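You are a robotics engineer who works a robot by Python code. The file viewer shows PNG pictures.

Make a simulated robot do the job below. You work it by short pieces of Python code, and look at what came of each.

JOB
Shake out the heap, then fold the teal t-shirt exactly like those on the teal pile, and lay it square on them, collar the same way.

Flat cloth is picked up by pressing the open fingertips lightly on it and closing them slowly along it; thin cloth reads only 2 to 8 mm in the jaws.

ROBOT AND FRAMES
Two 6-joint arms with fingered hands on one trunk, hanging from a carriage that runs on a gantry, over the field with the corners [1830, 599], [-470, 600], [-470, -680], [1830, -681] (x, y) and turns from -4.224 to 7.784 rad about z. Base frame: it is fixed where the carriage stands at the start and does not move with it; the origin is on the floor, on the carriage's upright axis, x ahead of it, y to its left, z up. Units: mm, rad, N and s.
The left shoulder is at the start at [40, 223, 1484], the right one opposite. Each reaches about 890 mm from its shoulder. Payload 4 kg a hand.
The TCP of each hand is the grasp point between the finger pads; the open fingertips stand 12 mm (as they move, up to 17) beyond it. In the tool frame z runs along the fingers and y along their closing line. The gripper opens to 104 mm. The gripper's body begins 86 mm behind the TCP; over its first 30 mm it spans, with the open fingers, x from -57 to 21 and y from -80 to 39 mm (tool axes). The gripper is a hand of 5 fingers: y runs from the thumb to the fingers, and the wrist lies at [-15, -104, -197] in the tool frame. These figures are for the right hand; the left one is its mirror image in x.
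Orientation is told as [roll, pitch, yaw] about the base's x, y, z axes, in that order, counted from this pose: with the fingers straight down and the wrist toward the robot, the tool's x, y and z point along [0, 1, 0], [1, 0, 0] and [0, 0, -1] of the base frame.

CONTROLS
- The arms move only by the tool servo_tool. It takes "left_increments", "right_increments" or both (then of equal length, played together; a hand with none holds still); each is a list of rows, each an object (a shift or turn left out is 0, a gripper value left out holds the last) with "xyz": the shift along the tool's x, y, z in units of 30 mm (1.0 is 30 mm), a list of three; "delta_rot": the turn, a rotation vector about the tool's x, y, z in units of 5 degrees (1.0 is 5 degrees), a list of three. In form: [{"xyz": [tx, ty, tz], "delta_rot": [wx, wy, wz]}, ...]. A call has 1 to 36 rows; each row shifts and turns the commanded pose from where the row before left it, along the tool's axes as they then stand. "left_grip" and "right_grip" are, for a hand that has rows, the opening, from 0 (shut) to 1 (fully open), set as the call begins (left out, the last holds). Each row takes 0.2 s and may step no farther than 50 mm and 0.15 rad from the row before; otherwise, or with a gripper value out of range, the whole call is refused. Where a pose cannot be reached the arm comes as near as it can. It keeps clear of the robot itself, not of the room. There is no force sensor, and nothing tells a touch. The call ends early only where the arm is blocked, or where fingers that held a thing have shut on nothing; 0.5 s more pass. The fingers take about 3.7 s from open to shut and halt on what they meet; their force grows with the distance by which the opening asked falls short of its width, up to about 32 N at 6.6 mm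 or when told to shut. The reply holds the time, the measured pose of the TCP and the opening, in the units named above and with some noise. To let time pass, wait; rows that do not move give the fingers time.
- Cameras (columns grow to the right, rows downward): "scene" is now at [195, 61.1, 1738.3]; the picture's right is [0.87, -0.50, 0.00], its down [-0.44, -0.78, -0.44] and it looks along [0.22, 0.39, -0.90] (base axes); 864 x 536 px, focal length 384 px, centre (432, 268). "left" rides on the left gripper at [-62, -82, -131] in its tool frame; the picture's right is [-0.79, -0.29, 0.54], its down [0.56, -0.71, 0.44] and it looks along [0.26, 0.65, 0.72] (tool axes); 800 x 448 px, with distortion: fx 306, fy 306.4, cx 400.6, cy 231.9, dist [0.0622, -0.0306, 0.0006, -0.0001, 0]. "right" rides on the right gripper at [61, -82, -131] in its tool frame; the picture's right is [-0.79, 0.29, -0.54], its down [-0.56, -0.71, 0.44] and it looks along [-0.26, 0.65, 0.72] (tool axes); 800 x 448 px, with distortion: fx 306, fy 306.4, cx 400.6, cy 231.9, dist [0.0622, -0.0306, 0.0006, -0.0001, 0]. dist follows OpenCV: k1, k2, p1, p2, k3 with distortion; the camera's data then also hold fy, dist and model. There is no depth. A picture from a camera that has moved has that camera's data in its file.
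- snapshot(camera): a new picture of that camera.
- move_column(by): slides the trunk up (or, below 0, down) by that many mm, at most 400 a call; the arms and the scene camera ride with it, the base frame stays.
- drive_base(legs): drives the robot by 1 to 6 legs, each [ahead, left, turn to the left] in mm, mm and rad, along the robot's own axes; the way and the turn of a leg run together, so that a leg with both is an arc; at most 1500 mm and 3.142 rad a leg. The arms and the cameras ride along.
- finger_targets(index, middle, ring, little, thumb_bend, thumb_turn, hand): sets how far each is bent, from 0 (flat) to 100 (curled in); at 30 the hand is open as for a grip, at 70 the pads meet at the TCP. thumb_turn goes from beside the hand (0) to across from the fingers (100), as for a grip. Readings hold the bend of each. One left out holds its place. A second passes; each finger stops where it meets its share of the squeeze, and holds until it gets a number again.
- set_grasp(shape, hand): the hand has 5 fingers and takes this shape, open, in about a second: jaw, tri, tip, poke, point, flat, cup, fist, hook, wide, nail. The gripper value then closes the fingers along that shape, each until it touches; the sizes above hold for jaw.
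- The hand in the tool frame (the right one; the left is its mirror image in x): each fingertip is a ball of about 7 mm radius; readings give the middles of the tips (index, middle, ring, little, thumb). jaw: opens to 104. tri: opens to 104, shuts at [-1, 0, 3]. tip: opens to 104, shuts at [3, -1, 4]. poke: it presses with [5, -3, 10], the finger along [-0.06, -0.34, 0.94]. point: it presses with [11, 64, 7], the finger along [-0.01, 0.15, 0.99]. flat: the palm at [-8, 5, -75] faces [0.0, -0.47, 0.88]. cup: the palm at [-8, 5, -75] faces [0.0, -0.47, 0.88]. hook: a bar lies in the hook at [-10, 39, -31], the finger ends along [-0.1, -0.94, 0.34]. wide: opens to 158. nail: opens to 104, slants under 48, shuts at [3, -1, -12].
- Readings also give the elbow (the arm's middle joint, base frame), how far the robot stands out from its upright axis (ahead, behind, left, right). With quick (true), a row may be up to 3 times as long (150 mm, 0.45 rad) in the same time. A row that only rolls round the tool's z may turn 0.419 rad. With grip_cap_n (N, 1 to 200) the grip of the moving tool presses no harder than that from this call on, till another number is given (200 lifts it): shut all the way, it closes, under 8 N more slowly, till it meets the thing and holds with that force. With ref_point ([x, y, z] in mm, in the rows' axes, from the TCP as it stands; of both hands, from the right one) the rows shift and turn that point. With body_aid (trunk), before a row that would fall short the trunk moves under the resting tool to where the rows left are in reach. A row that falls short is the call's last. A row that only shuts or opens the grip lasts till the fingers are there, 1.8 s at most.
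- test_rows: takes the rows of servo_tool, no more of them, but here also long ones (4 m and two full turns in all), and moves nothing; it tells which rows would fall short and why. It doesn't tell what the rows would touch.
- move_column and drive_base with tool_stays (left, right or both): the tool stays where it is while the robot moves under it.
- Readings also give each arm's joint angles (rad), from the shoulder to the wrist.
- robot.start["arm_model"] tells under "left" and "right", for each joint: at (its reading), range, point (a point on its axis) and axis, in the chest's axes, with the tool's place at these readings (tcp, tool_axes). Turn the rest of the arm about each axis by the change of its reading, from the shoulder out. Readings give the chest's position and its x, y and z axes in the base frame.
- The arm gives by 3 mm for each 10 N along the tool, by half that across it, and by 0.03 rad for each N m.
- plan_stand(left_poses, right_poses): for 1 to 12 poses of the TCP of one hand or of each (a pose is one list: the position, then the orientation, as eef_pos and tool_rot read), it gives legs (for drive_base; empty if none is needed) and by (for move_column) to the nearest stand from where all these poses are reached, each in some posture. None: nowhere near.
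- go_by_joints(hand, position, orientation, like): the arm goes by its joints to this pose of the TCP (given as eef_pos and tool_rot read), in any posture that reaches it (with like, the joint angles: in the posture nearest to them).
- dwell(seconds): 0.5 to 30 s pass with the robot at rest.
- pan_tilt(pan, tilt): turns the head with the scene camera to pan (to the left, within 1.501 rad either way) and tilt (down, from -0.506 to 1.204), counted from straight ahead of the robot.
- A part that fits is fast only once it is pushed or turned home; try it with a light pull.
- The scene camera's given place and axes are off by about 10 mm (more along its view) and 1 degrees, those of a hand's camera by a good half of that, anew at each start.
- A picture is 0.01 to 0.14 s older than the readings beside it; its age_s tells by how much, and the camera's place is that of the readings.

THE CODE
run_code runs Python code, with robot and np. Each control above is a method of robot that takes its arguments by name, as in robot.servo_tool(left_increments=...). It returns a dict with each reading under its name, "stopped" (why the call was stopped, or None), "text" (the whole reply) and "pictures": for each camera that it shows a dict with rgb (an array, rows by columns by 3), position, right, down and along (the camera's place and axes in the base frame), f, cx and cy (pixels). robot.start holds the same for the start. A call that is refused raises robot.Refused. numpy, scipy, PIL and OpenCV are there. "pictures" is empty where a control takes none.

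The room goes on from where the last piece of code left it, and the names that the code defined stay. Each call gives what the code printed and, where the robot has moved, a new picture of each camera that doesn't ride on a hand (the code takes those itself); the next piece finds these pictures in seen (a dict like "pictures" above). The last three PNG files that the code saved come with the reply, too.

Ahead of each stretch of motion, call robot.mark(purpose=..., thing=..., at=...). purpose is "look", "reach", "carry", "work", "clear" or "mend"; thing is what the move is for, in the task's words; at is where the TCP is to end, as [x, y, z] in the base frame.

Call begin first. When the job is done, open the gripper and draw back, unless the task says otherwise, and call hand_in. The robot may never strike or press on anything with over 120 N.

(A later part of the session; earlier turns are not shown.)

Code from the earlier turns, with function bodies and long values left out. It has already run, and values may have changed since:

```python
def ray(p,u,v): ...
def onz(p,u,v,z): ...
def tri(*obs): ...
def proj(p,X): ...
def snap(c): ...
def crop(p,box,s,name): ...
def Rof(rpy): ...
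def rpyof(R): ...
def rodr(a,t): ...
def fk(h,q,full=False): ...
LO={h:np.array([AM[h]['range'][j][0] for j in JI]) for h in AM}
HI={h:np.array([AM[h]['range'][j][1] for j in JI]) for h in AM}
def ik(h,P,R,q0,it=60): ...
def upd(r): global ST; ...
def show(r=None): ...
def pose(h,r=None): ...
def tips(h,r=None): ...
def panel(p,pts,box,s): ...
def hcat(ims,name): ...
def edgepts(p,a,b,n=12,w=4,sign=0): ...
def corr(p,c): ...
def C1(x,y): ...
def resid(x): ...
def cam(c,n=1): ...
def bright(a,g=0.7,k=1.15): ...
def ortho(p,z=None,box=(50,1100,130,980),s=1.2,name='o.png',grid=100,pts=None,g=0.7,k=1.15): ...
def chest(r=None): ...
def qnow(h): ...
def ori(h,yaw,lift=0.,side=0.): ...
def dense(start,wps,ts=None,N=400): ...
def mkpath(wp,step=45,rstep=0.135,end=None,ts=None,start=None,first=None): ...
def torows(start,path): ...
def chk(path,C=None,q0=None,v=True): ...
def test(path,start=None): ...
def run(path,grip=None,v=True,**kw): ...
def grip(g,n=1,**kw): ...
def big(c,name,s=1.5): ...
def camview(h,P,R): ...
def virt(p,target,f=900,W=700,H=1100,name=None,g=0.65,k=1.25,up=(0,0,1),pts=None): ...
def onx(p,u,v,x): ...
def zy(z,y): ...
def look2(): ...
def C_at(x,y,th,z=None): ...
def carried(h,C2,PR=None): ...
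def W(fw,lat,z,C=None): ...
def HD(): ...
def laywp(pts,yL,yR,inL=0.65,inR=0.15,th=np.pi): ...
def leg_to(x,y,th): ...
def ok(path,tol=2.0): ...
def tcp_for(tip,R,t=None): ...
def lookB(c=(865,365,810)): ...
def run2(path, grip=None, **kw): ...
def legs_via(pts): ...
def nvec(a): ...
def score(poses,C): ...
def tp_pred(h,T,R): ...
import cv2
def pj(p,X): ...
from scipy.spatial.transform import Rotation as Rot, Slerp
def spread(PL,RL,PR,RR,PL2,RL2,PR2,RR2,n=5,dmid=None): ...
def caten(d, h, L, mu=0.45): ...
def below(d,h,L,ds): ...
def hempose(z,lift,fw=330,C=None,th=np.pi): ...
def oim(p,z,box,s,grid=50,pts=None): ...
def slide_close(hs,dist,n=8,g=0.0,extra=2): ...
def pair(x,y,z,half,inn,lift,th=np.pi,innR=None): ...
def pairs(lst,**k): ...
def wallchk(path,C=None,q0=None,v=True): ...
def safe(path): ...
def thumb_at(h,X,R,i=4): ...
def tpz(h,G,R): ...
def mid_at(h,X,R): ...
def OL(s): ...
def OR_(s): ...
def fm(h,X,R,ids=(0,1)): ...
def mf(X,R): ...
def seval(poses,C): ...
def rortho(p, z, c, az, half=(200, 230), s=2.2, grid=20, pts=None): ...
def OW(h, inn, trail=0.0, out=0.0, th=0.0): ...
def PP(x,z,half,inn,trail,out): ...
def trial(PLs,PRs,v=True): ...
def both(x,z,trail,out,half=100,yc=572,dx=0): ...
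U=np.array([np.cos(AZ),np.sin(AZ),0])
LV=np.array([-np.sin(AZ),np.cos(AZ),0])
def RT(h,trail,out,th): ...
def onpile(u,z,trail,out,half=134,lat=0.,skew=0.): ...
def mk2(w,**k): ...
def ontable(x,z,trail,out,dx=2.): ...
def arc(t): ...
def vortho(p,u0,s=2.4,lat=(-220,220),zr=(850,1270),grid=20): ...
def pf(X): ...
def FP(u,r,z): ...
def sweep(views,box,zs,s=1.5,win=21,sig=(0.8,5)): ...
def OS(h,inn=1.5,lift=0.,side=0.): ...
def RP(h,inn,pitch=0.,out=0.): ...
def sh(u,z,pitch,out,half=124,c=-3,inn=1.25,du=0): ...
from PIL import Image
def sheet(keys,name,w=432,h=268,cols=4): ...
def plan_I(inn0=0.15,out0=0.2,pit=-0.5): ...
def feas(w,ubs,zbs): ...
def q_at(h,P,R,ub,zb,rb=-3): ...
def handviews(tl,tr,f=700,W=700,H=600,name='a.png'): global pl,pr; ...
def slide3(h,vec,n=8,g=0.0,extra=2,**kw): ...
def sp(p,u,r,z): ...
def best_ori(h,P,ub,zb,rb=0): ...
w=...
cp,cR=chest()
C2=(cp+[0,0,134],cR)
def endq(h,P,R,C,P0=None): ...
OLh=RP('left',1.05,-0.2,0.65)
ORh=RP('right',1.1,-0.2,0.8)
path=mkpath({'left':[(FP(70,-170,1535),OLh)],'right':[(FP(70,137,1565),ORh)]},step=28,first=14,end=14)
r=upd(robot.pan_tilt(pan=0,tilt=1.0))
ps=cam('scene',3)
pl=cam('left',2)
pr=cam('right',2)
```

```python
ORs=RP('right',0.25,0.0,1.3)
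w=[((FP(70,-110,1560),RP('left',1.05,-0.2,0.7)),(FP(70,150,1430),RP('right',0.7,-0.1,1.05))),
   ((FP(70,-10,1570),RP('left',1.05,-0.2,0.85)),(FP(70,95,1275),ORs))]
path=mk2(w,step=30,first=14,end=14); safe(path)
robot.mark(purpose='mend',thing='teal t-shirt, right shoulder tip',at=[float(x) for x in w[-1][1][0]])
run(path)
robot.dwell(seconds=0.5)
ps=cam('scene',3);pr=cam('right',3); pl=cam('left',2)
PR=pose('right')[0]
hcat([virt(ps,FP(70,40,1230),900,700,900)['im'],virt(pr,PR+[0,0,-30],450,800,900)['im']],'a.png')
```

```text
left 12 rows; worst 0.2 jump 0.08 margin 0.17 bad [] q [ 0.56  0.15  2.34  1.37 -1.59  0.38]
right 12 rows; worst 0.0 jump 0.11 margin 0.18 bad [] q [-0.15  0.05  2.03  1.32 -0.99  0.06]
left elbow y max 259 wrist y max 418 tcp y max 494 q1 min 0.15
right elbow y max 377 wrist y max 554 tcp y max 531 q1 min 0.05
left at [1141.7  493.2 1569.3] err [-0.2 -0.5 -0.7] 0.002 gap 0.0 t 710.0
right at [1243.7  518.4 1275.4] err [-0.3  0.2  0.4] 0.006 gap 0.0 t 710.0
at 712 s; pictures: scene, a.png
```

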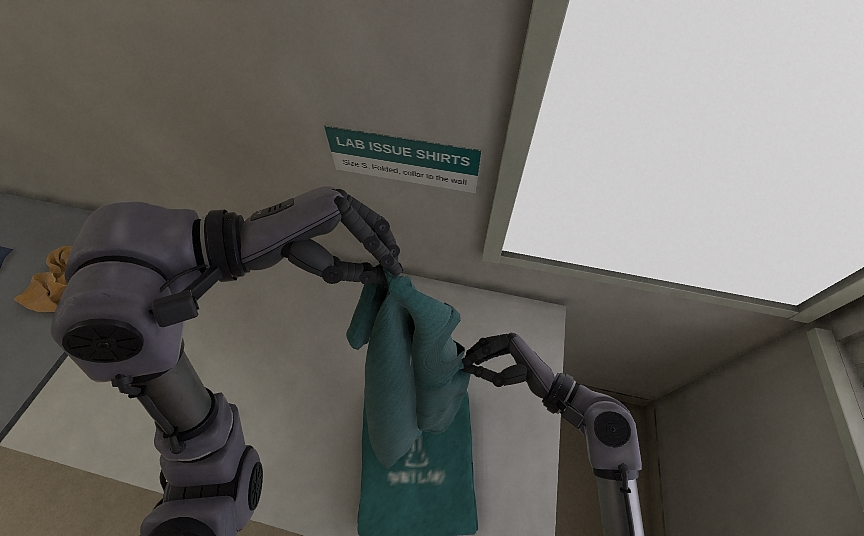

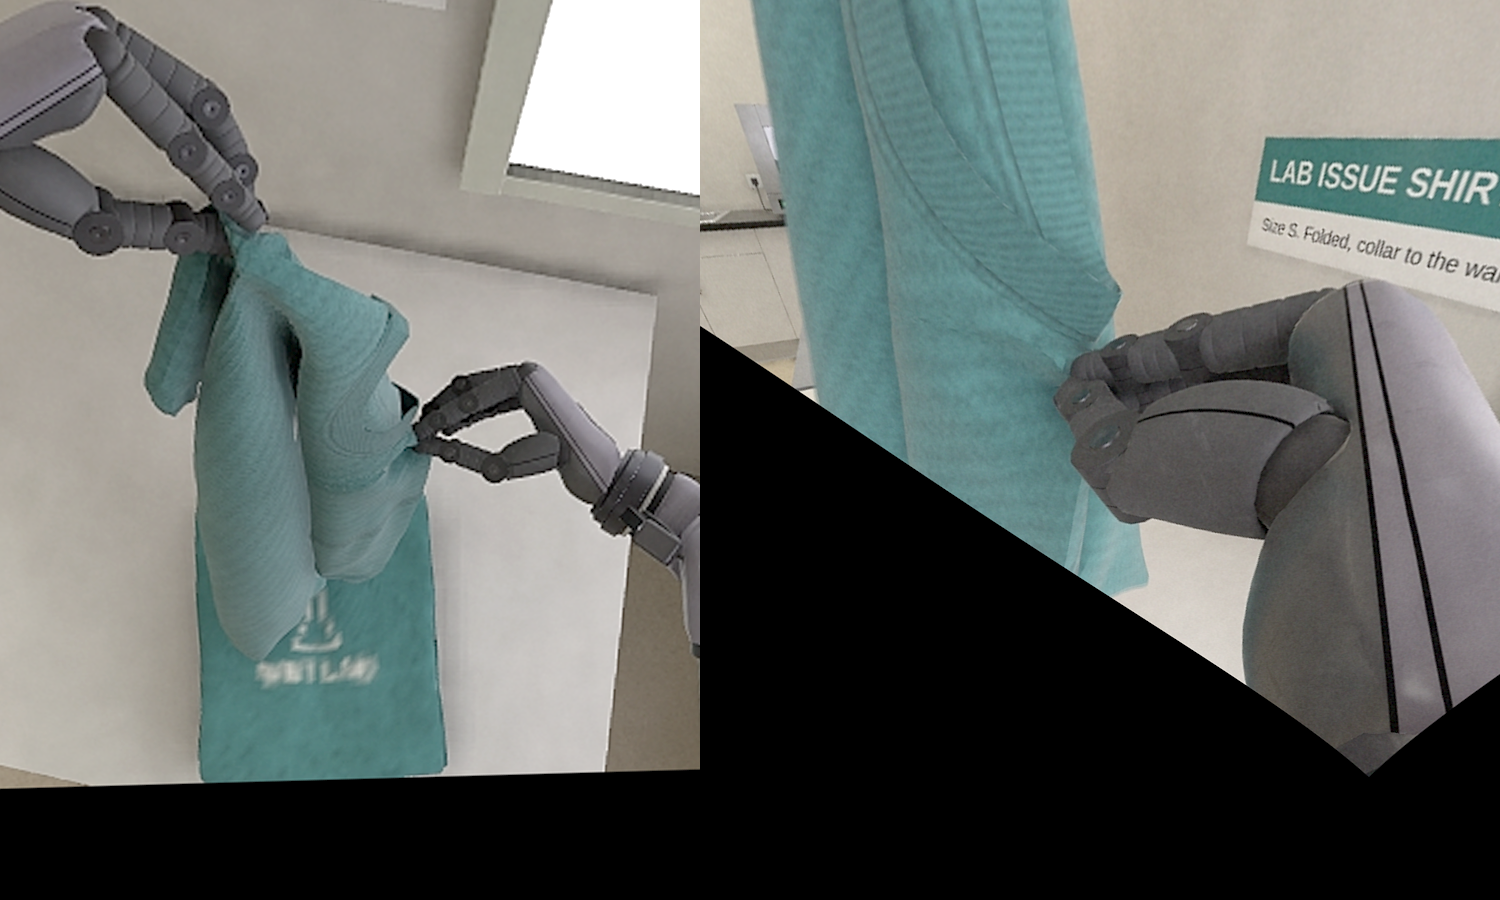

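```python
path=mkpath({'right':[(FP(70,125,1255),ORs),(FP(70,135,1160),ORs)]},step=22,first=8,end=12); safe(path)
run2(path,grip={'right':0.65})
robot.dwell(seconds=1.0)
ps=cam('scene',3);pr=cam('right',3)
vS=virt(ps,FP(70,50,1180),1200,700,900); vR=virt(pr,FP(70,50,1170),450,800,900)
hcat([vS['im'],vR['im']],'a.png')
print(np.array([pf(t) for t in tips('right')]),pf(pr['position']))
```

```text
right 8 rows; worst 0.0 jump 0.08 margin 0.49 bad [] q [-0.1   0.19  1.6   1.72 -0.94 -0.39]
right elbow y max 184 wrist y max 480 tcp y max 528 q1 min 0.09
right at [1283.   526.9 1159.8] err [ 0.1 -0.7 -0.2] 0.005 gap 67.0 t 714.3
[[ 107.   126.5 1176.7]
 [ 112.2  131.1 1159.2]
 [ 115.5  139.9 1142.8]
 [ 121.9  157.4 1124.4]
 [  28.1  134.4 1149.7]] [ -24.7  250.4 1236.2]
at 716 s; pictures: scene, a.png
```

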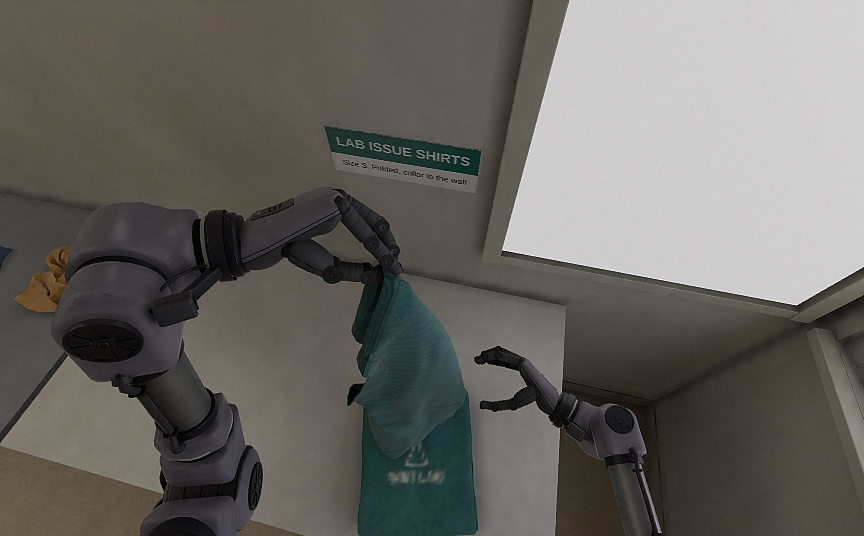

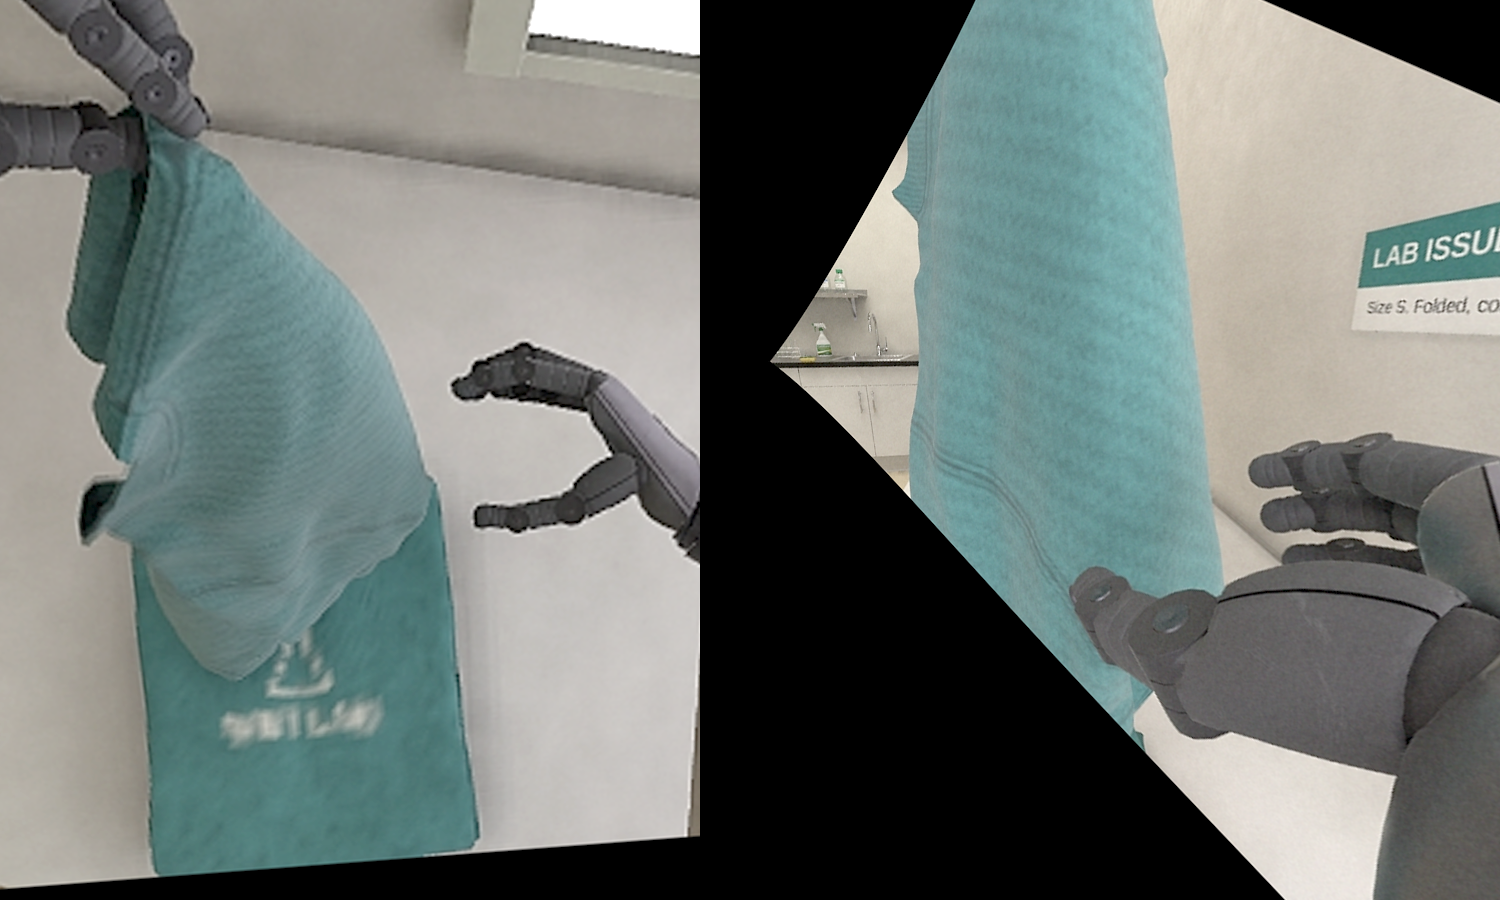

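```python
C0=chest()
for u_,r_ in [(130,-40),(170,-40),(170,0)]:
  for inn,pit,o in [(0.3,0,0.9),(0,0,1.1),(-0.3,0,1.1),(-0.3,0.5,1.2),(0,0.6,1.1),(-0.6,0.3,1.3),(0,-0.4,1.2)]:
    print(u_,r_,inn,pit,o,endq('left',FP(u_,r_,1570),RP('left',inn,pit,o),C0))
```

```text
130 -40 0.3 0 0.9 (np.float64(0.0), np.float64(0.16), [0.64, 0.01, 2.33, 0.87, -1.82, 0.79])
130 -40 0 0 1.1 (np.float64(0.0), np.float64(0.14), [0.6, -0.01, 2.36, 0.82, -1.82, 1.12])
130 -40 -0.3 0 1.1 (np.float64(24.0), np.float64(0.0), [0.69, -0.11, 2.33, 0.67, -2.01, 1.33])
130 -40 -0.3 0.5 1.2 (np.float64(0.0), np.float64(0.07), [0.42, -0.07, 2.44, 0.71, -1.52, 0.96])
130 -40 0 0.6 1.1 (np.float64(0.0), np.float64(0.08), [0.35, -0.0, 2.43, 0.83, -1.28, 0.56])
130 -40 -0.6 0.3 1.3 (np.float64(0.0), np.float64(0.11), [0.55, -0.06, 2.4, 0.72, -1.85, 1.47])
130 -40 0 -0.4 1.2 (np.float64(0.0), np.float64(0.06), [0.68, 0.07, 2.26, 1.01, -1.94, 1.54])
170 -40 0.3 0 0.9 (np.float64(0.0), np.float64(0.19), [0.69, 0.0, 2.18, 0.85, -1.76, 0.72])
170 -40 0 0 1.1 (np.float64(0.0), np.float64(0.18), [0.65, -0.01, 2.21, 0.8, -1.76, 1.06])
170 -40 -0.3 0 1.1 (np.float64(0.0), np.float64(0.01), [0.74, -0.1, 2.18, 0.65, -2.0, 1.27])
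170 -40 -0.3 0.5 1.2 (np.float64(0.0), np.float64(0.17), [0.48, -0.05, 2.3, 0.72, -1.46, 0.93])
170 -40 0 0.6 1.1 (np.float64(0.0), np.float64(0.17), [0.42, 0.0, 2.3, 0.85, -1.24, 0.52])
170 -40 -0.6 0.3 1.3 (np.float64(0.0), np.float64(0.18), [0.61, -0.05, 2.25, 0.72, -1.77, 1.41])
170 -40 0 -0.4 1.2 (np.float64(0.0), np.float64(0.1), [0.74, 0.05, 2.1, 0.96, -1.9, 1.44])
170 0 0.3 0 0.9 (np.float64(0.0), np.float64(0.17), [0.71, -0.2, 2.16, 0.66, -1.83, 0.62])
170 0 0 0 1.1 (np.float64(0.0), np.float64(0.18), [0.67, -0.22, 2.19, 0.6, -1.83, 0.95])
170 0 -0.3 0 1.1 (np.float64(7.6), np.float64(0.0), [0.75, -0.3, 2.14, 0.43, -2.01, 1.15])
170 0 -0.3 0.5 1.2 (np.float64(0.0), np.float64(0.11), [0.5, -0.29, 2.28, 0.55, -1.54, 0.8])
170 0 0 0.6 1.1 (np.float64(0.0), np.float64(0.17), [0.44, -0.23, 2.28, 0.7, -1.35, 0.4])
170 0 -0.6 0.3 1.3 (np.float64(0.0), np.float64(0.12), [0.62, -0.28, 2.23, 0.51, -1.84, 1.29])
170 0 0 -0.4 1.2 (np.float64(0.0), np.float64(0.03), [0.75, -0.14, 2.09, 0.77, -1.98, 1.37])
at 716 s; pictures: none, as the robot has not moved
```

```python
for u_,r_,z_ in [(190,-70,1540),(190,-100,1540),(190,-70,1470)]:
  for inn,pit,o in [(0,0.5,0.6),(0,0.8,0.6),(0,0.8,0.4),(-0.3,0.7,0.7),(0,0.3,0.6),(-0.3,0.4,0.8)]:
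    R=RP('left',inn,pit,o); zz=R[:,2]
    print(u_,r_,z_,inn,pit,o,np.round([zz@U,-zz@LV,zz[2]],2),endq('left',FP(u_,r_,z_),R,C0))
```

```text
190 -70 1540 0 0.5 0.6 [ 0.4   0.56 -0.72] (np.float64(0.0), np.float64(0.14), [0.57, -0.26, 2.28, 0.26, -1.66, 0.25])
190 -70 1540 0 0.8 0.6 [ 0.59  0.56 -0.58] (np.float64(0.0), np.float64(0.11), [0.39, -0.27, 2.35, 0.35, -1.31, 0.04])
190 -70 1540 0 0.8 0.4 [ 0.66  0.39 -0.64] (np.float64(40.7), np.float64(0.0), [0.42, -0.4, 2.35, 0.04, -1.37, -0.2])
190 -70 1540 -0.3 0.7 0.7 [ 0.49  0.64 -0.58] (np.float64(0.0), np.float64(0.06), [0.47, -0.34, 2.32, 0.16, -1.49, 0.38])
190 -70 1540 0 0.3 0.6 [ 0.24  0.56 -0.79] (np.float64(0.0), np.float64(0.15), [0.68, -0.23, 2.2, 0.26, -1.86, 0.38])
190 -70 1540 -0.3 0.4 0.8 [ 0.27  0.72 -0.64] (np.float64(0.0), np.float64(0.15), [0.61, -0.21, 2.24, 0.28, -1.78, 0.69])
190 -100 1540 0 0.5 0.6 [ 0.4   0.56 -0.72] (np.float64(0.0), np.float64(0.14), [0.56, -0.08, 2.3, 0.4, -1.63, 0.36])
190 -100 1540 0 0.8 0.6 [ 0.59  0.56 -0.58] (np.float64(0.0), np.float64(0.11), [0.38, -0.08, 2.36, 0.46, -1.26, 0.16])
190 -100 1540 0 0.8 0.4 [ 0.66  0.39 -0.64] (np.float64(0.0), np.float64(0.07), [0.42, -0.33, 2.37, 0.15, -1.37, -0.07])
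190 -100 1540 -0.3 0.7 0.7 [ 0.49  0.64 -0.58] (np.float64(0.0), np.float64(0.11), [0.45, -0.16, 2.34, 0.29, -1.47, 0.5])
190 -100 1540 0 0.3 0.6 [ 0.24  0.56 -0.79] (np.float64(0.0), np.float64(0.16), [0.67, -0.07, 2.22, 0.42, -1.84, 0.48])
190 -100 1540 -0.3 0.4 0.8 [ 0.27  0.72 -0.64] (np.float64(0.0), np.float64(0.15), [0.6, -0.04, 2.26, 0.44, -1.75, 0.79])
190 -70 1470 0 0.5 0.6 [ 0.4   0.56 -0.72] (np.float64(0.0), np.float64(0.15), [0.38, -0.25, 2.26, 0.3, -1.48, 0.17])
190 -70 1470 0 0.8 0.6 [ 0.59  0.56 -0.58] (np.float64(0.0), np.float64(0.12), [0.21, -0.23, 2.3, 0.44, -1.12, -0.06])
190 -70 1470 0 0.8 0.4 [ 0.66  0.39 -0.64] (np.float64(24.9), np.float64(0.0), [0.23, -0.4, 2.31, 0.16, -1.16, -0.27])
190 -70 1470 -0.3 0.7 0.7 [ 0.49  0.64 -0.58] (np.float64(0.0), np.float64(0.09), [0.28, -0.32, 2.29, 0.24, -1.29, 0.31])
190 -70 1470 0 0.3 0.6 [ 0.24  0.56 -0.79] (np.float64(0.0), np.float64(0.16), [0.49, -0.23, 2.2, 0.27, -1.69, 0.3])
190 -70 1470 -0.3 0.4 0.8 [ 0.27  0.72 -0.64] (np.float64(0.0), np.float64(0.15), [0.43, -0.2, 2.23, 0.3, -1.6, 0.61])
at 716 s; pictures: none, as the robot has not moved
```

```python
path=mkpath({'left':[(FP(185,-100,1545),RP('left',-0.15,0.45,0.7))]},step=25,first=10,end=10); safe(path)
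run(path)
robot.dwell(seconds=1.0)
ps=cam('scene',3);pr=cam('right',3)
vS=virt(ps,FP(170,-60,1200),1200,700,900); vR=virt(pr,FP(160,-60,1170),600,800,900)
hcat([vS['im'],vR['im']],'a.png')
```

```text
left 8 rows; worst 0.0 jump 0.16 margin 0.14 bad [] q [ 0.58 -0.06  2.3   0.41 -1.71  0.59]
left elbow y max 282 wrist y max 412 tcp y max 585 q1 min -0.06
left at [1027.7  585.2 1545.5] err [0.1 0.7 0.5] 0.006 gap 0.0 t 717.7
at 720 s; pictures: scene, a.png
```

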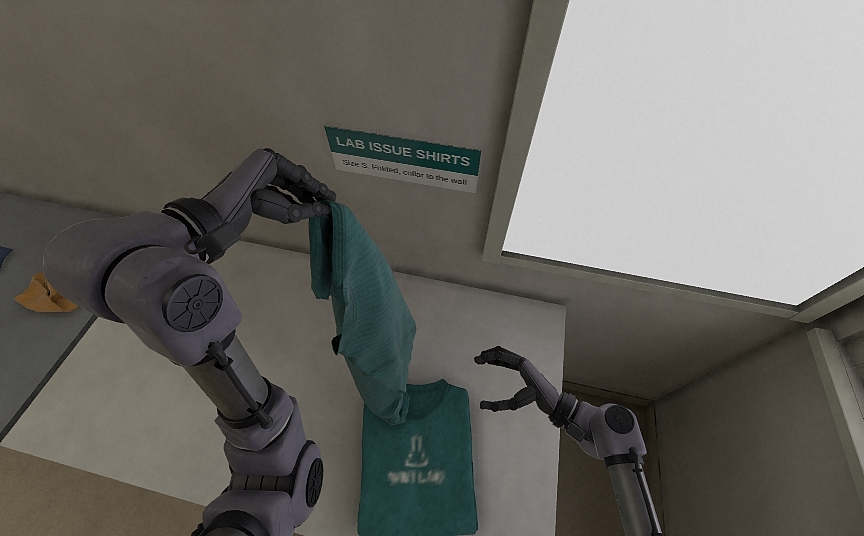

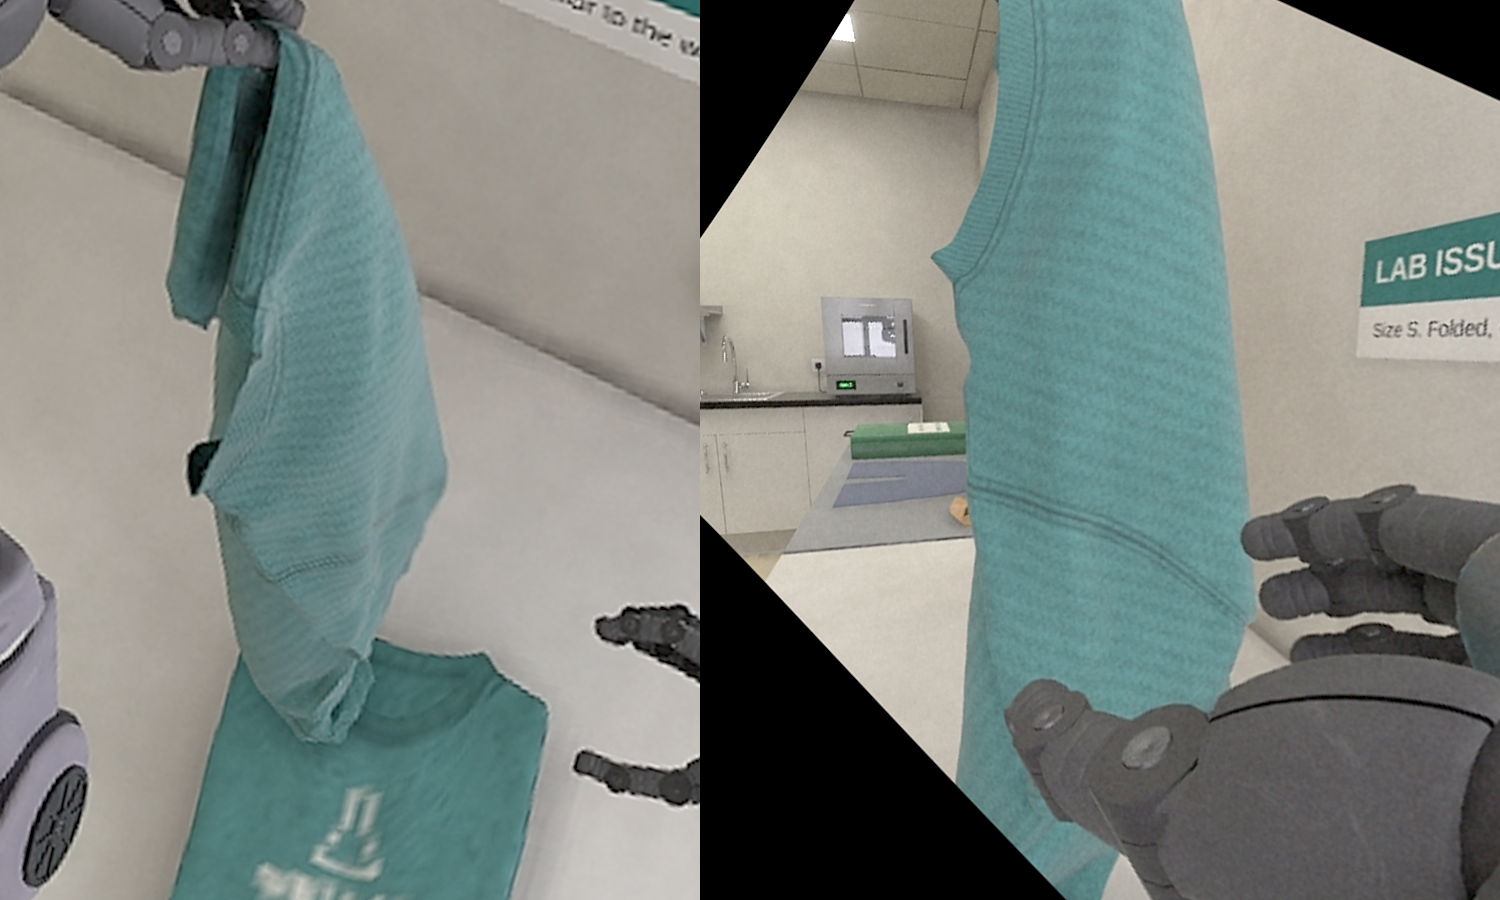

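```python
X,e=tri((vS,277,581),(vR,268,490)); print('armhole top',pf(X),e)
X,e=tri((vS,203,490),(vR,232,258)); print('collar tip',pf(X),e)
seamS=np.array([(277,581),(300,572),(325,567),(350,560),(375,530),(400,503),(440,485)],float)
eb=np.stack([np.interp(np.linspace(0,6,200),np.arange(7),seamS[:,k]) for k in (0,1)],1)
for a in [(300,495),(340,508),(380,521),(420,532),(460,555),(500,583),(545,615)]:
    res=[tri((vR,*a),(vS,*b)) for b in eb]; i=int(np.argmin([r_[1][0] for r_ in res])); print(a,pf(res[i][0]),round(res[i][1][0],1),eb[i].round())
print(pf(ps['position']),pf(pr['position']))
Z,S_,a_,b_=None,None,None,None
virt(ps,FP(130,-80,1150),2500,900,900,'a.png')
```

```text
armhole top [  86.   -86.6 1149. ] [1.2690639674841968, 1.2690639674841346]
collar tip [  82.2 -121.8 1285.2] [2.3137049938284613, 2.3137049938286625]
(300, 495) [  99.1  -72.1 1147. ] 0.0 [303. 571.]
(340, 508) [ 114.2  -49.3 1142.6] 0.1 [342. 562.]
(380, 521) [ 134.5  -39.7 1134.2] 0.0 [364. 543.]
(420, 532) [ 156.9  -32.2 1126. ] 0.2 [383. 522.]
(460, 555) [ 181.   -24.8 1109.7] 0.1 [401. 502.]
(500, 583) [ 201.2  -11.9 1092.2] 0.2 [424. 492.]
(545, 615) [ 223.4   -1.  1069.6] 4.2 [440. 485.]
[-148.3   32.7 1906.1] [ -24.7  250.5 1236.2]
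at 720 s; pictures: a.png
```

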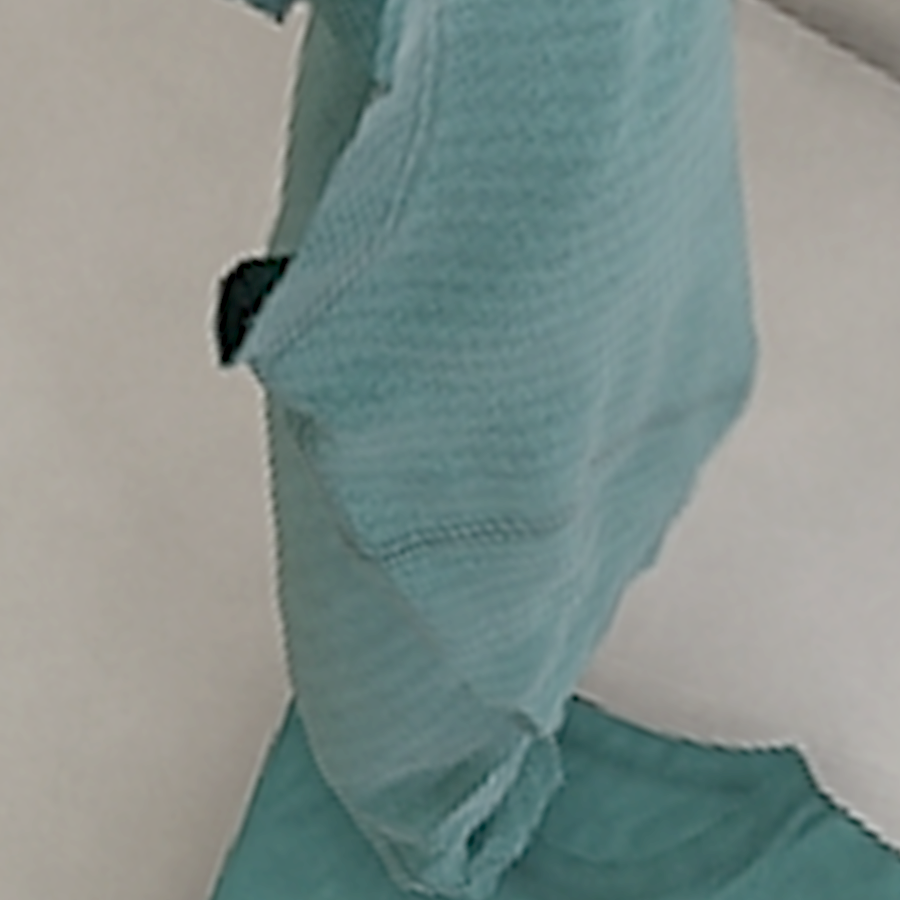

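```python
robot.mark(purpose='mend',thing='teal t-shirt, drape on the table to regrip',at=[380.,600.,1060.])
r=upd(robot.move_column(by=-135)); print(r.get('stopped'),chest()[0])
lg=legs_via([(820,70,np.pi/2+0.03)]); print(lg); assert abs(lg[0][2])<0.3 and np.hypot(*lg[0][:2])<520
r=upd(robot.drive_base(legs=lg)); print(r.get('stopped'),chest()[0],HD(),pose('left')[0],pose('right')[0])
H2=np.pi/2
path=mkpath({'left':[((520,610,1230),OW('left',0.0,0.35,0.55,H2)),((385,600,1065),OW('left',0.2,0.2,0.4,H2))],'right':[((950,480,1030),OW('right',0.3,0.0,0.8,H2)),((960,440,1000),OW('right',0.3,0.0,0.4,H2))]},step=40,first=15,end=15)
safe(path); run(path)
r=upd(robot.pan_tilt(pan=0.25,tilt=1.1))
ps=cam('scene',3); virt(ps,(650,580,850),1000,1200,800,'a.png')
```

```text
None [1293.3   81.4 1490.6]
[[50.64969081444676, 471.5320634986648, -0.20217284349462572]]
None [ 833.    71.5 1490.6] 1.6003995209228616 [ 674.   618.4 1410.6] [ 912.6  509.8 1024.7]
left 13 rows; worst 0.1 jump 0.17 margin 0.22 bad [] q [ 0.14  0.75  1.49  1.41 -0.89 -0.42]
right 13 rows; worst 0.0 jump 0.12 margin 0.29 bad [] q [-0.34 -0.11  2.14  0.46 -1.16 -0.26]
left elbow y max 308 wrist y max 469 tcp y max 618 q1 min 0.01
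right elbow y max 112 wrist y max 417 tcp y max 508 q1 min -0.11
left at [ 384.8  599.6 1065.3] err [-0.2 -0.4  0.3] 0.007 gap 0.0 t 728.1
right at [960.1 440.1 999.8] err [ 0.1  0.1 -0.2] 0.006 gap 67.0 t 728.1
at 730 s; pictures: scene, a.png
```

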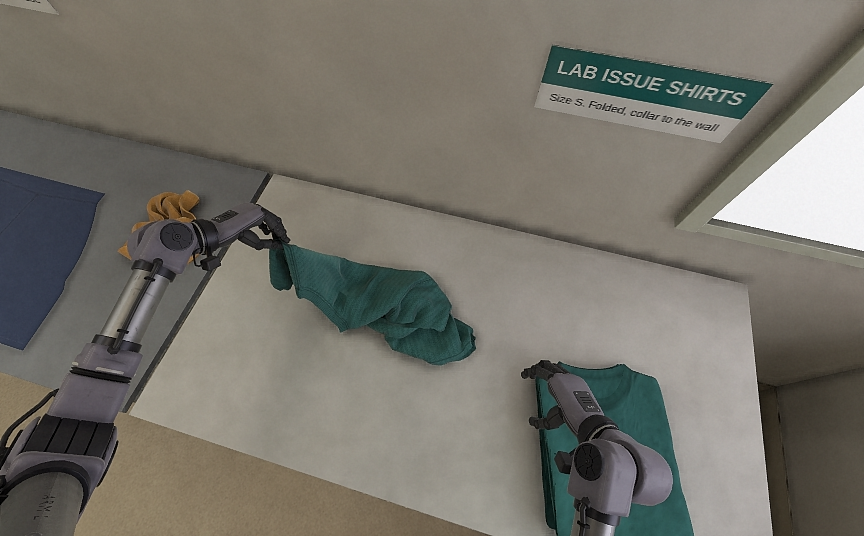

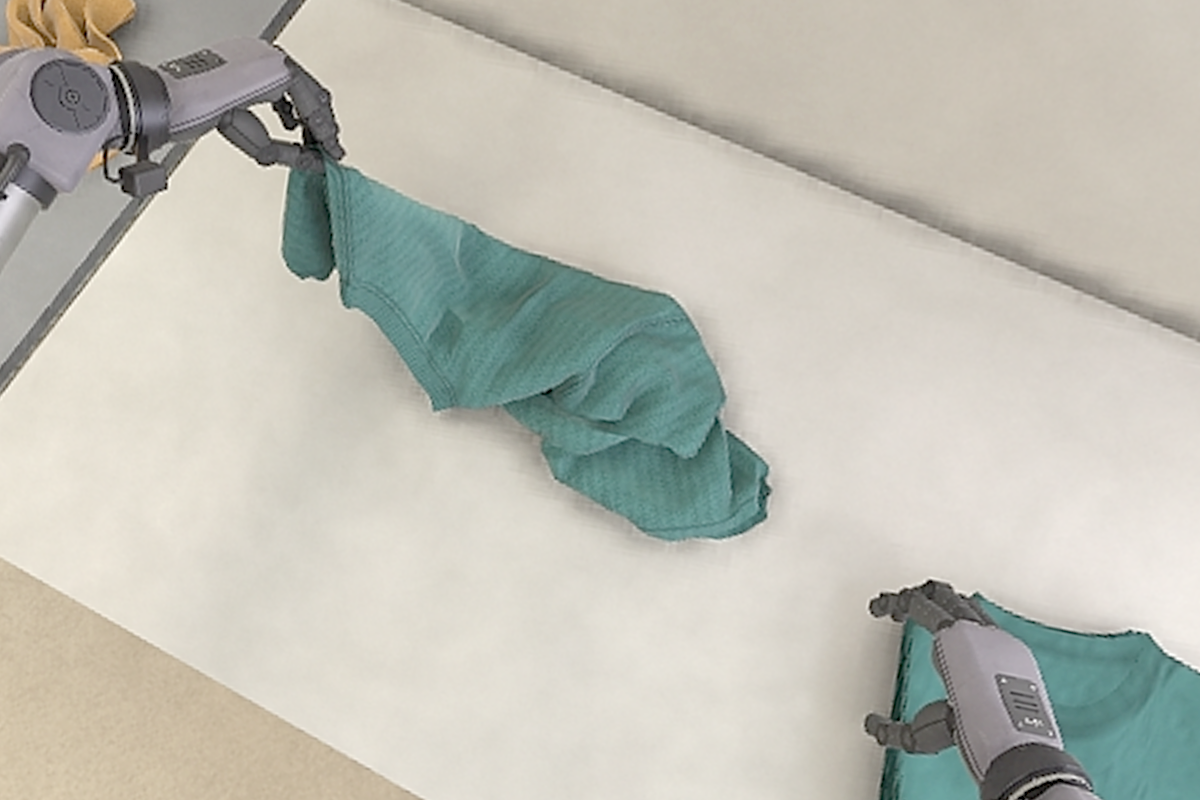

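```python
psA1=ps
lg=legs_via([(475,110,np.pi/2)]); print(lg); assert abs(lg[0][2])<0.1 and np.hypot(*lg[0][:2])<400
robot.mark(purpose='mend',thing='teal t-shirt, right shoulder tip',at=[600.,480.,1000.])
r=upd(robot.drive_base(legs=lg,tool_stays='left')); print(r.get('stopped'),chest()[0],HD(),pose('left')[0],pose('right')[0])
ps=cam('scene',4); pr=cam('right',3)
vS=virt(ps,(600,590,830),2200,800,800); vR=virt(pr,(600,590,830),800,800,800)
hcat([vS['im'],vR['im']],'a.png')
```

```text
[[43.772386866982, 357.00612307611334, -0.029503241460825613]]
None [ 546.2  102.6 1490.6] 1.5739963158722972 [ 390.6  600.6 1065.1] [ 683.3  467.6 1000.1]
at 737 s; pictures: scene, a.png
```

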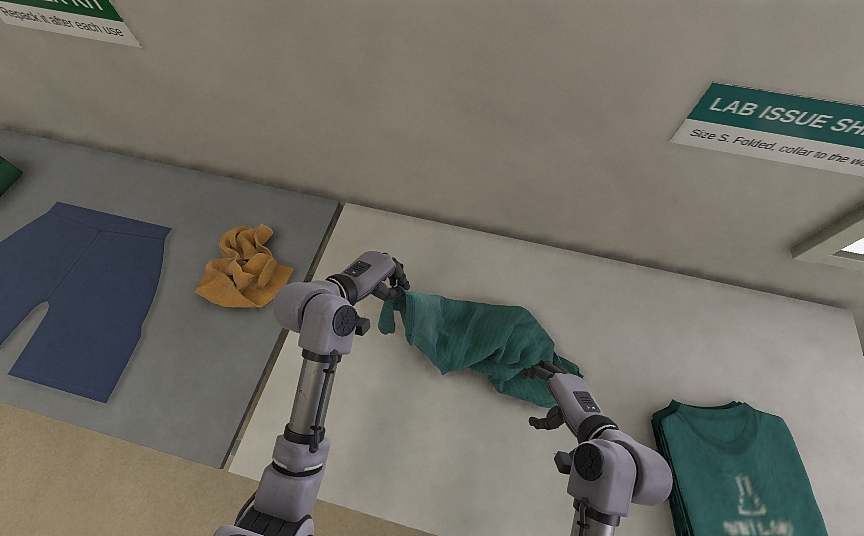

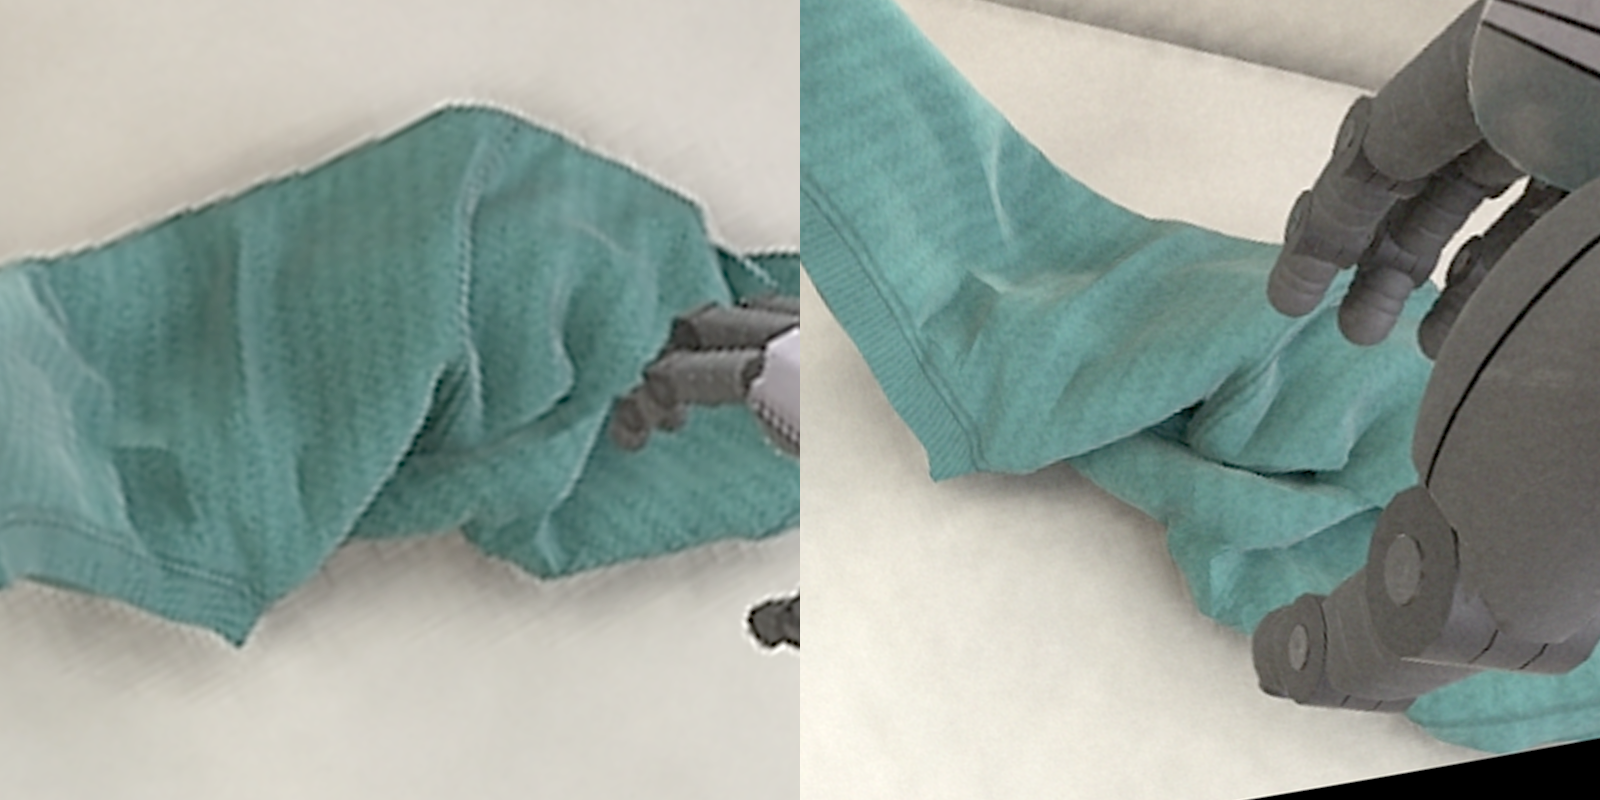

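```python
def sweepB(views,box,zs,s=1.5,win=15,sig=(0.8,5)):
    xs=np.arange(box[0],box[1],1/s); ys=np.arange(box[3],box[2],-1/s); A,B_=np.meshgrid(xs,ys)
    G=[v['rgb'].astype(np.float32).mean(2) for v in views]; S=[]
    for z in zs:
        Wd=np.stack([A.ravel(),B_.ravel(),np.full(A.size,z)],1); I=[]
        for v,g in zip(views,G):
            uv=proj(v,Wd).astype(np.float32); im=cv2.remap(g,uv[:,0].reshape(A.shape),uv[:,1].reshape(A.shape),cv2.INTER_LINEAR)
            im=np.log(im+5); d=cv2.GaussianBlur(im,(0,0),sig[0]*s)-cv2.GaussianBlur(im,(0,0),sig[1]*s)
            I.append(d/np.sqrt(cv2.blur(d*d,(int(win*s),)*2)+1e-7))
        S.append(np.mean([cv2.blur(I[i]*I[j],(int(win*s),)*2) for i in range(len(I)) for j in range(i)],0))
    S=np.array(S); return np.array(zs)[S.argmax(0)],S.max(0),xs,ys
def ptab(Z,S_,a_,b_,th=0.4,st=15):
    print('    ',' '.join('%4.0f'%x for x in a_[::st]))
    for i in range(0,len(b_),st): print('%4.0f'%b_[i],' '.join('%4.0f'%Z[i,j] if S_[i,j]>th else '   .' for j in range(0,len(a_),st)))
ptab(*sweepB([ps,pr],(540,700,520,680),np.arange(800,880,1.5),win=21,sig=(1.5,7)))
for nm,a,b in [('collar tip',(240,645),(135,480)),('nook',(441,368),(402,402)),('sleeve corner',(572,385),(545,468)),('fold',(480,430),(393,445))]:
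    X,e=tri((vS,*a),(vR,*b)); print(nm,X.round(),np.round(e,1))
hcat([virt(pr,(615,600,830),1700,800,800)['im'],rortho(pr,835,np.array([610,600]),np.pi/2,half=(100,100),s=4)],'a.png')
```

```text
540  550  560  570  580  590  600  610  620  630  640  650  660  670  680  690
 680  800  852  854  848  803  803    .  846    .  814    .  802  803  803    .    .
 670  800  854  874  856  802  803    .    .  815  815  816  803  803  803    .    .
 660  858    .  838  838  857  857  827    .  816  816  820  806  806  802  803    .
 650  858  862  840  840  826  827  826    .  818  820  862  863  808    .    .    .
 640  860  800  868  800  828  828    .    .    .    .    .    .    .    .    .    .
 630  860  852  852    .    .  850  851  816    .    .    .    .    .  869    .  844
 620  862  854  856  858    .  851  818  818    .  869  869  833    .  874  856  842
 610  856  854  874    .    .    .  874  816  802  870  870    .    .  858  839  840
 600  838  872  872  874    .    .  874  875  800  872  852  856  858  834  838  839
 590  857  874  868  864  866  869  874  876  864  852  852  854  856  839  839  844
 580  860  857  858  864  866    .  852  856  857  850  848  854  852  839  839  862
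 570  852  856  857  863    .  846  852  854  856  846  846  838  839  839  836  830
 560  851  852  857  858  842  845  848  852  857  845    .  838  840  840  830  832
 550  848  850  856  834  839  844  845    .  838  838    .    .  846  827  828  833
 540  845  845  832  834  839    .    .    .  842  842    .    .  830  828  830    .
 530  803  800  800  802  842  845  838  836  839  842  840  834  832  832  832    .
collar tip [504. 503. 822.] [0.1 0.1]
nook [613. 586. 847.] [10.3 10.3]
sleeve corner [676. 575. 837.] [1.2 1.2]
fold [622. 552. 861.] [8.3 8.3]
at 737 s; pictures: a.png
```

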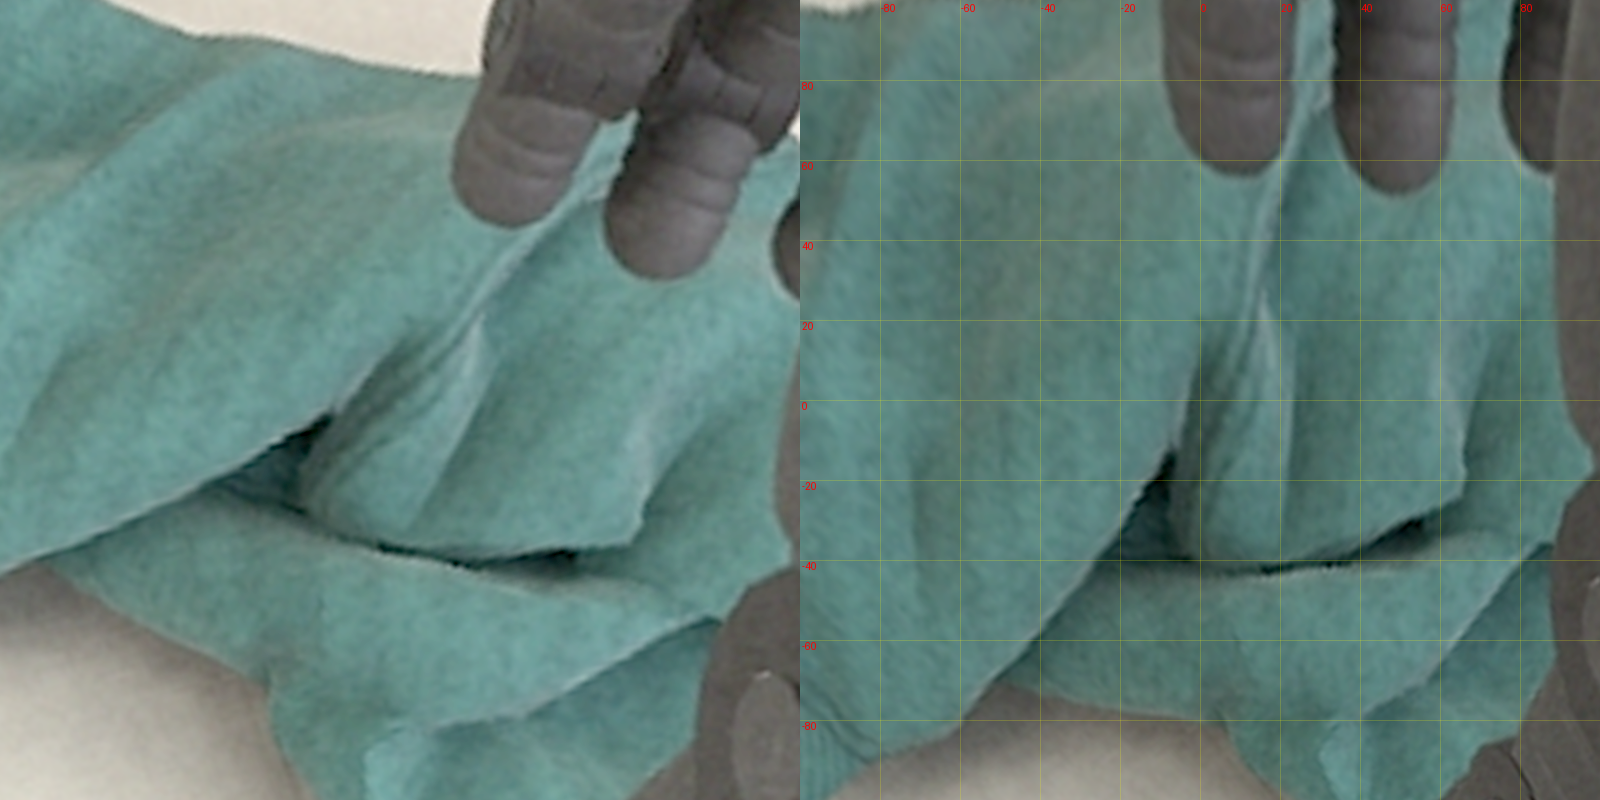

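```python
def curve3(vA,ptsA,vB,curveB):
    cB=np.array(curveB,float); n=len(cB); eb=np.stack([np.interp(np.linspace(0,n-1,200),np.arange(n),cB[:,k]) for k in (0,1)],1); out=[]
    for a in ptsA:
        res=[tri((vA,*a),(vB,*b)) for b in eb]; i=int(np.argmin([r_[1][0] for r_ in res])); print(a,res[i][0].round(),round(res[i][1][0],1),eb[i].round()); out.append(res[i][0])
    return np.array(out)
E=curve3(vR,[(185,471),(235,472),(280,455),(340,430),(402,402)],vS,[(262,615),(300,582),(340,542),(365,505),(390,470),(420,410),(441,368)])
print(pr['position'],ps['position'])
vS2=virt(ps,(600,570,850),4000,800,800,pts=E); vA1=virt(psA1,(600,570,850),4000,800,800,pts=E)
hcat([vS2['im'],vA1['im']],'a.png')
```

```text
(185, 471) [523. 517. 822.] 0.0 [273. 605.]
(235, 472) [542. 528. 817.] 0.0 [311. 571.]
(280, 455) [562. 538. 829.] 0.1 [347. 531.]
(340, 430) [585. 556. 840.] 0.0 [387. 474.]
(402, 402) [606. 579. 845.] 0.1 [420. 410.]
[ 697.339  370.901 1136.73 ] [ 523.943  310.617 1766.203]
at 737 s; pictures: a.png
```

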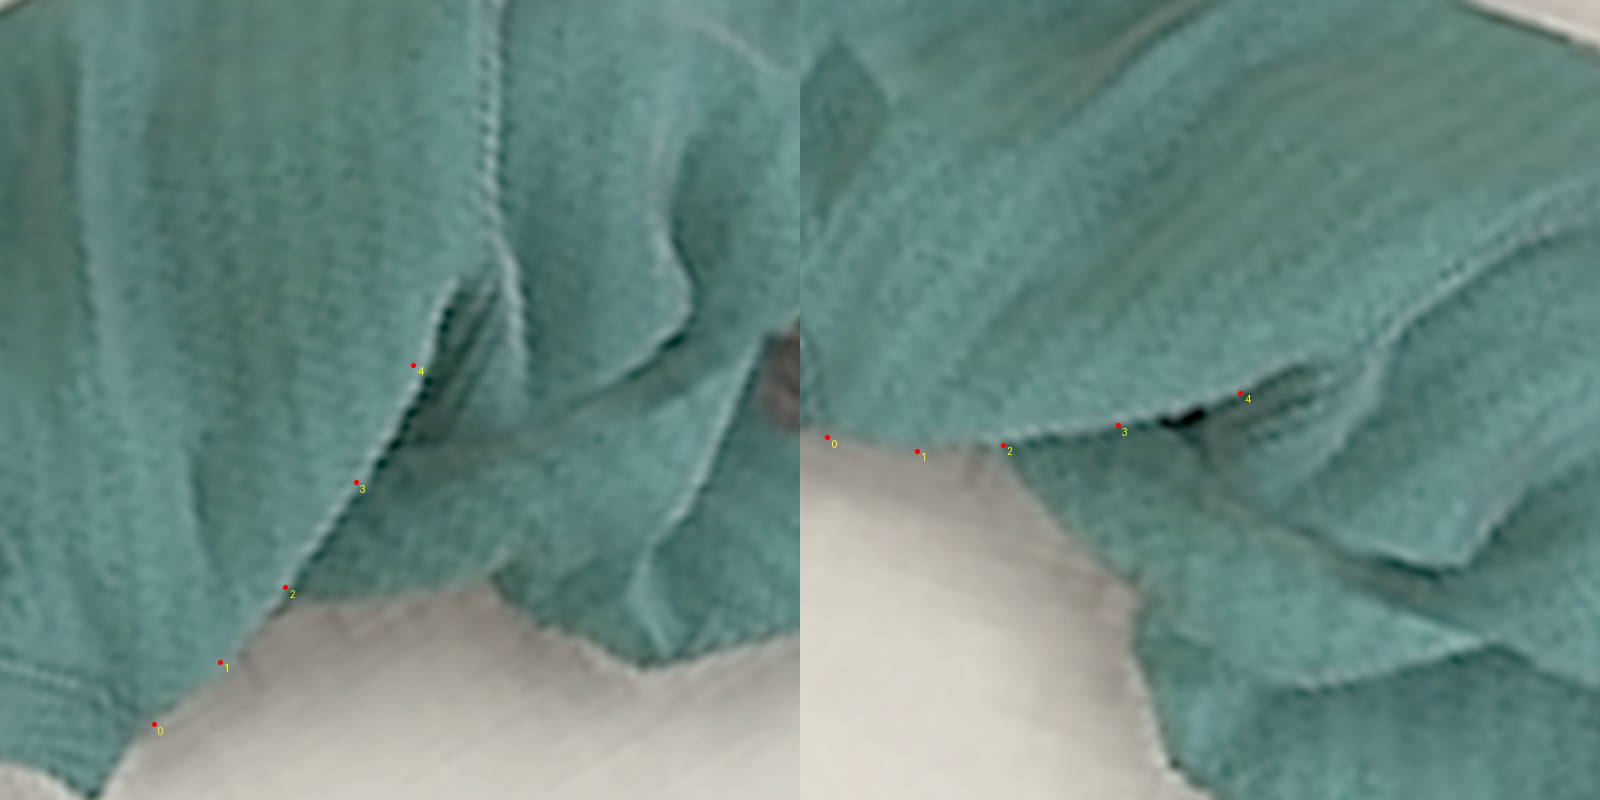

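```python
RRg=ori('right',np.pi/2+0.45,0.55,0.0)
RRg=Rot.from_euler('y',0.15).as_matrix()@RRg
path=mkpath({'left':[((335,600,1160),OW('left',0.2,0.25,0.45,H2))],'right':[((635,480,905),RRg)]},step=22,first=10,end=10)
safe(path); run(path,grip={'right':0.55})
robot.dwell(seconds=0.5)
ps=cam('scene',4); pr=cam('right',3)
vS=virt(ps,(580,570,860),2400,800,800); vR=virt(pr,(580,570,860),700,800,800)
hcat([vS['im'],vR['im']],'a.png'); print(tips('right').round())
```

```text
left 7 rows; worst 0.0 jump 0.06 margin 0.32 bad [] q [ 0.    0.26  2.19  0.67 -1.18  0.11]
right 7 rows; worst 0.1 jump 0.22 margin 0.24 bad [] q [-0.41 -0.1   1.74  1.27 -0.5  -1.36]
left elbow y max 173 wrist y max 469 tcp y max 601 q1 min -0.03
right elbow y max 51 wrist y max 363 tcp y max 480 q1 min -0.16
left at [ 334.7  599.3 1160.4] err [-0.3 -0.7  0.4] 0.002 gap 0.0 t 741.3
right at [634.7 480.1 905.2] err [-0.3  0.1  0.2] 0.005 gap 56.7 t 741.3
[[615. 505. 924.]
 [632. 514. 921.]
 [650. 520. 921.]
 [674. 525. 928.]
 [644. 454. 882.]]
at 742 s; pictures: scene, a.png
```

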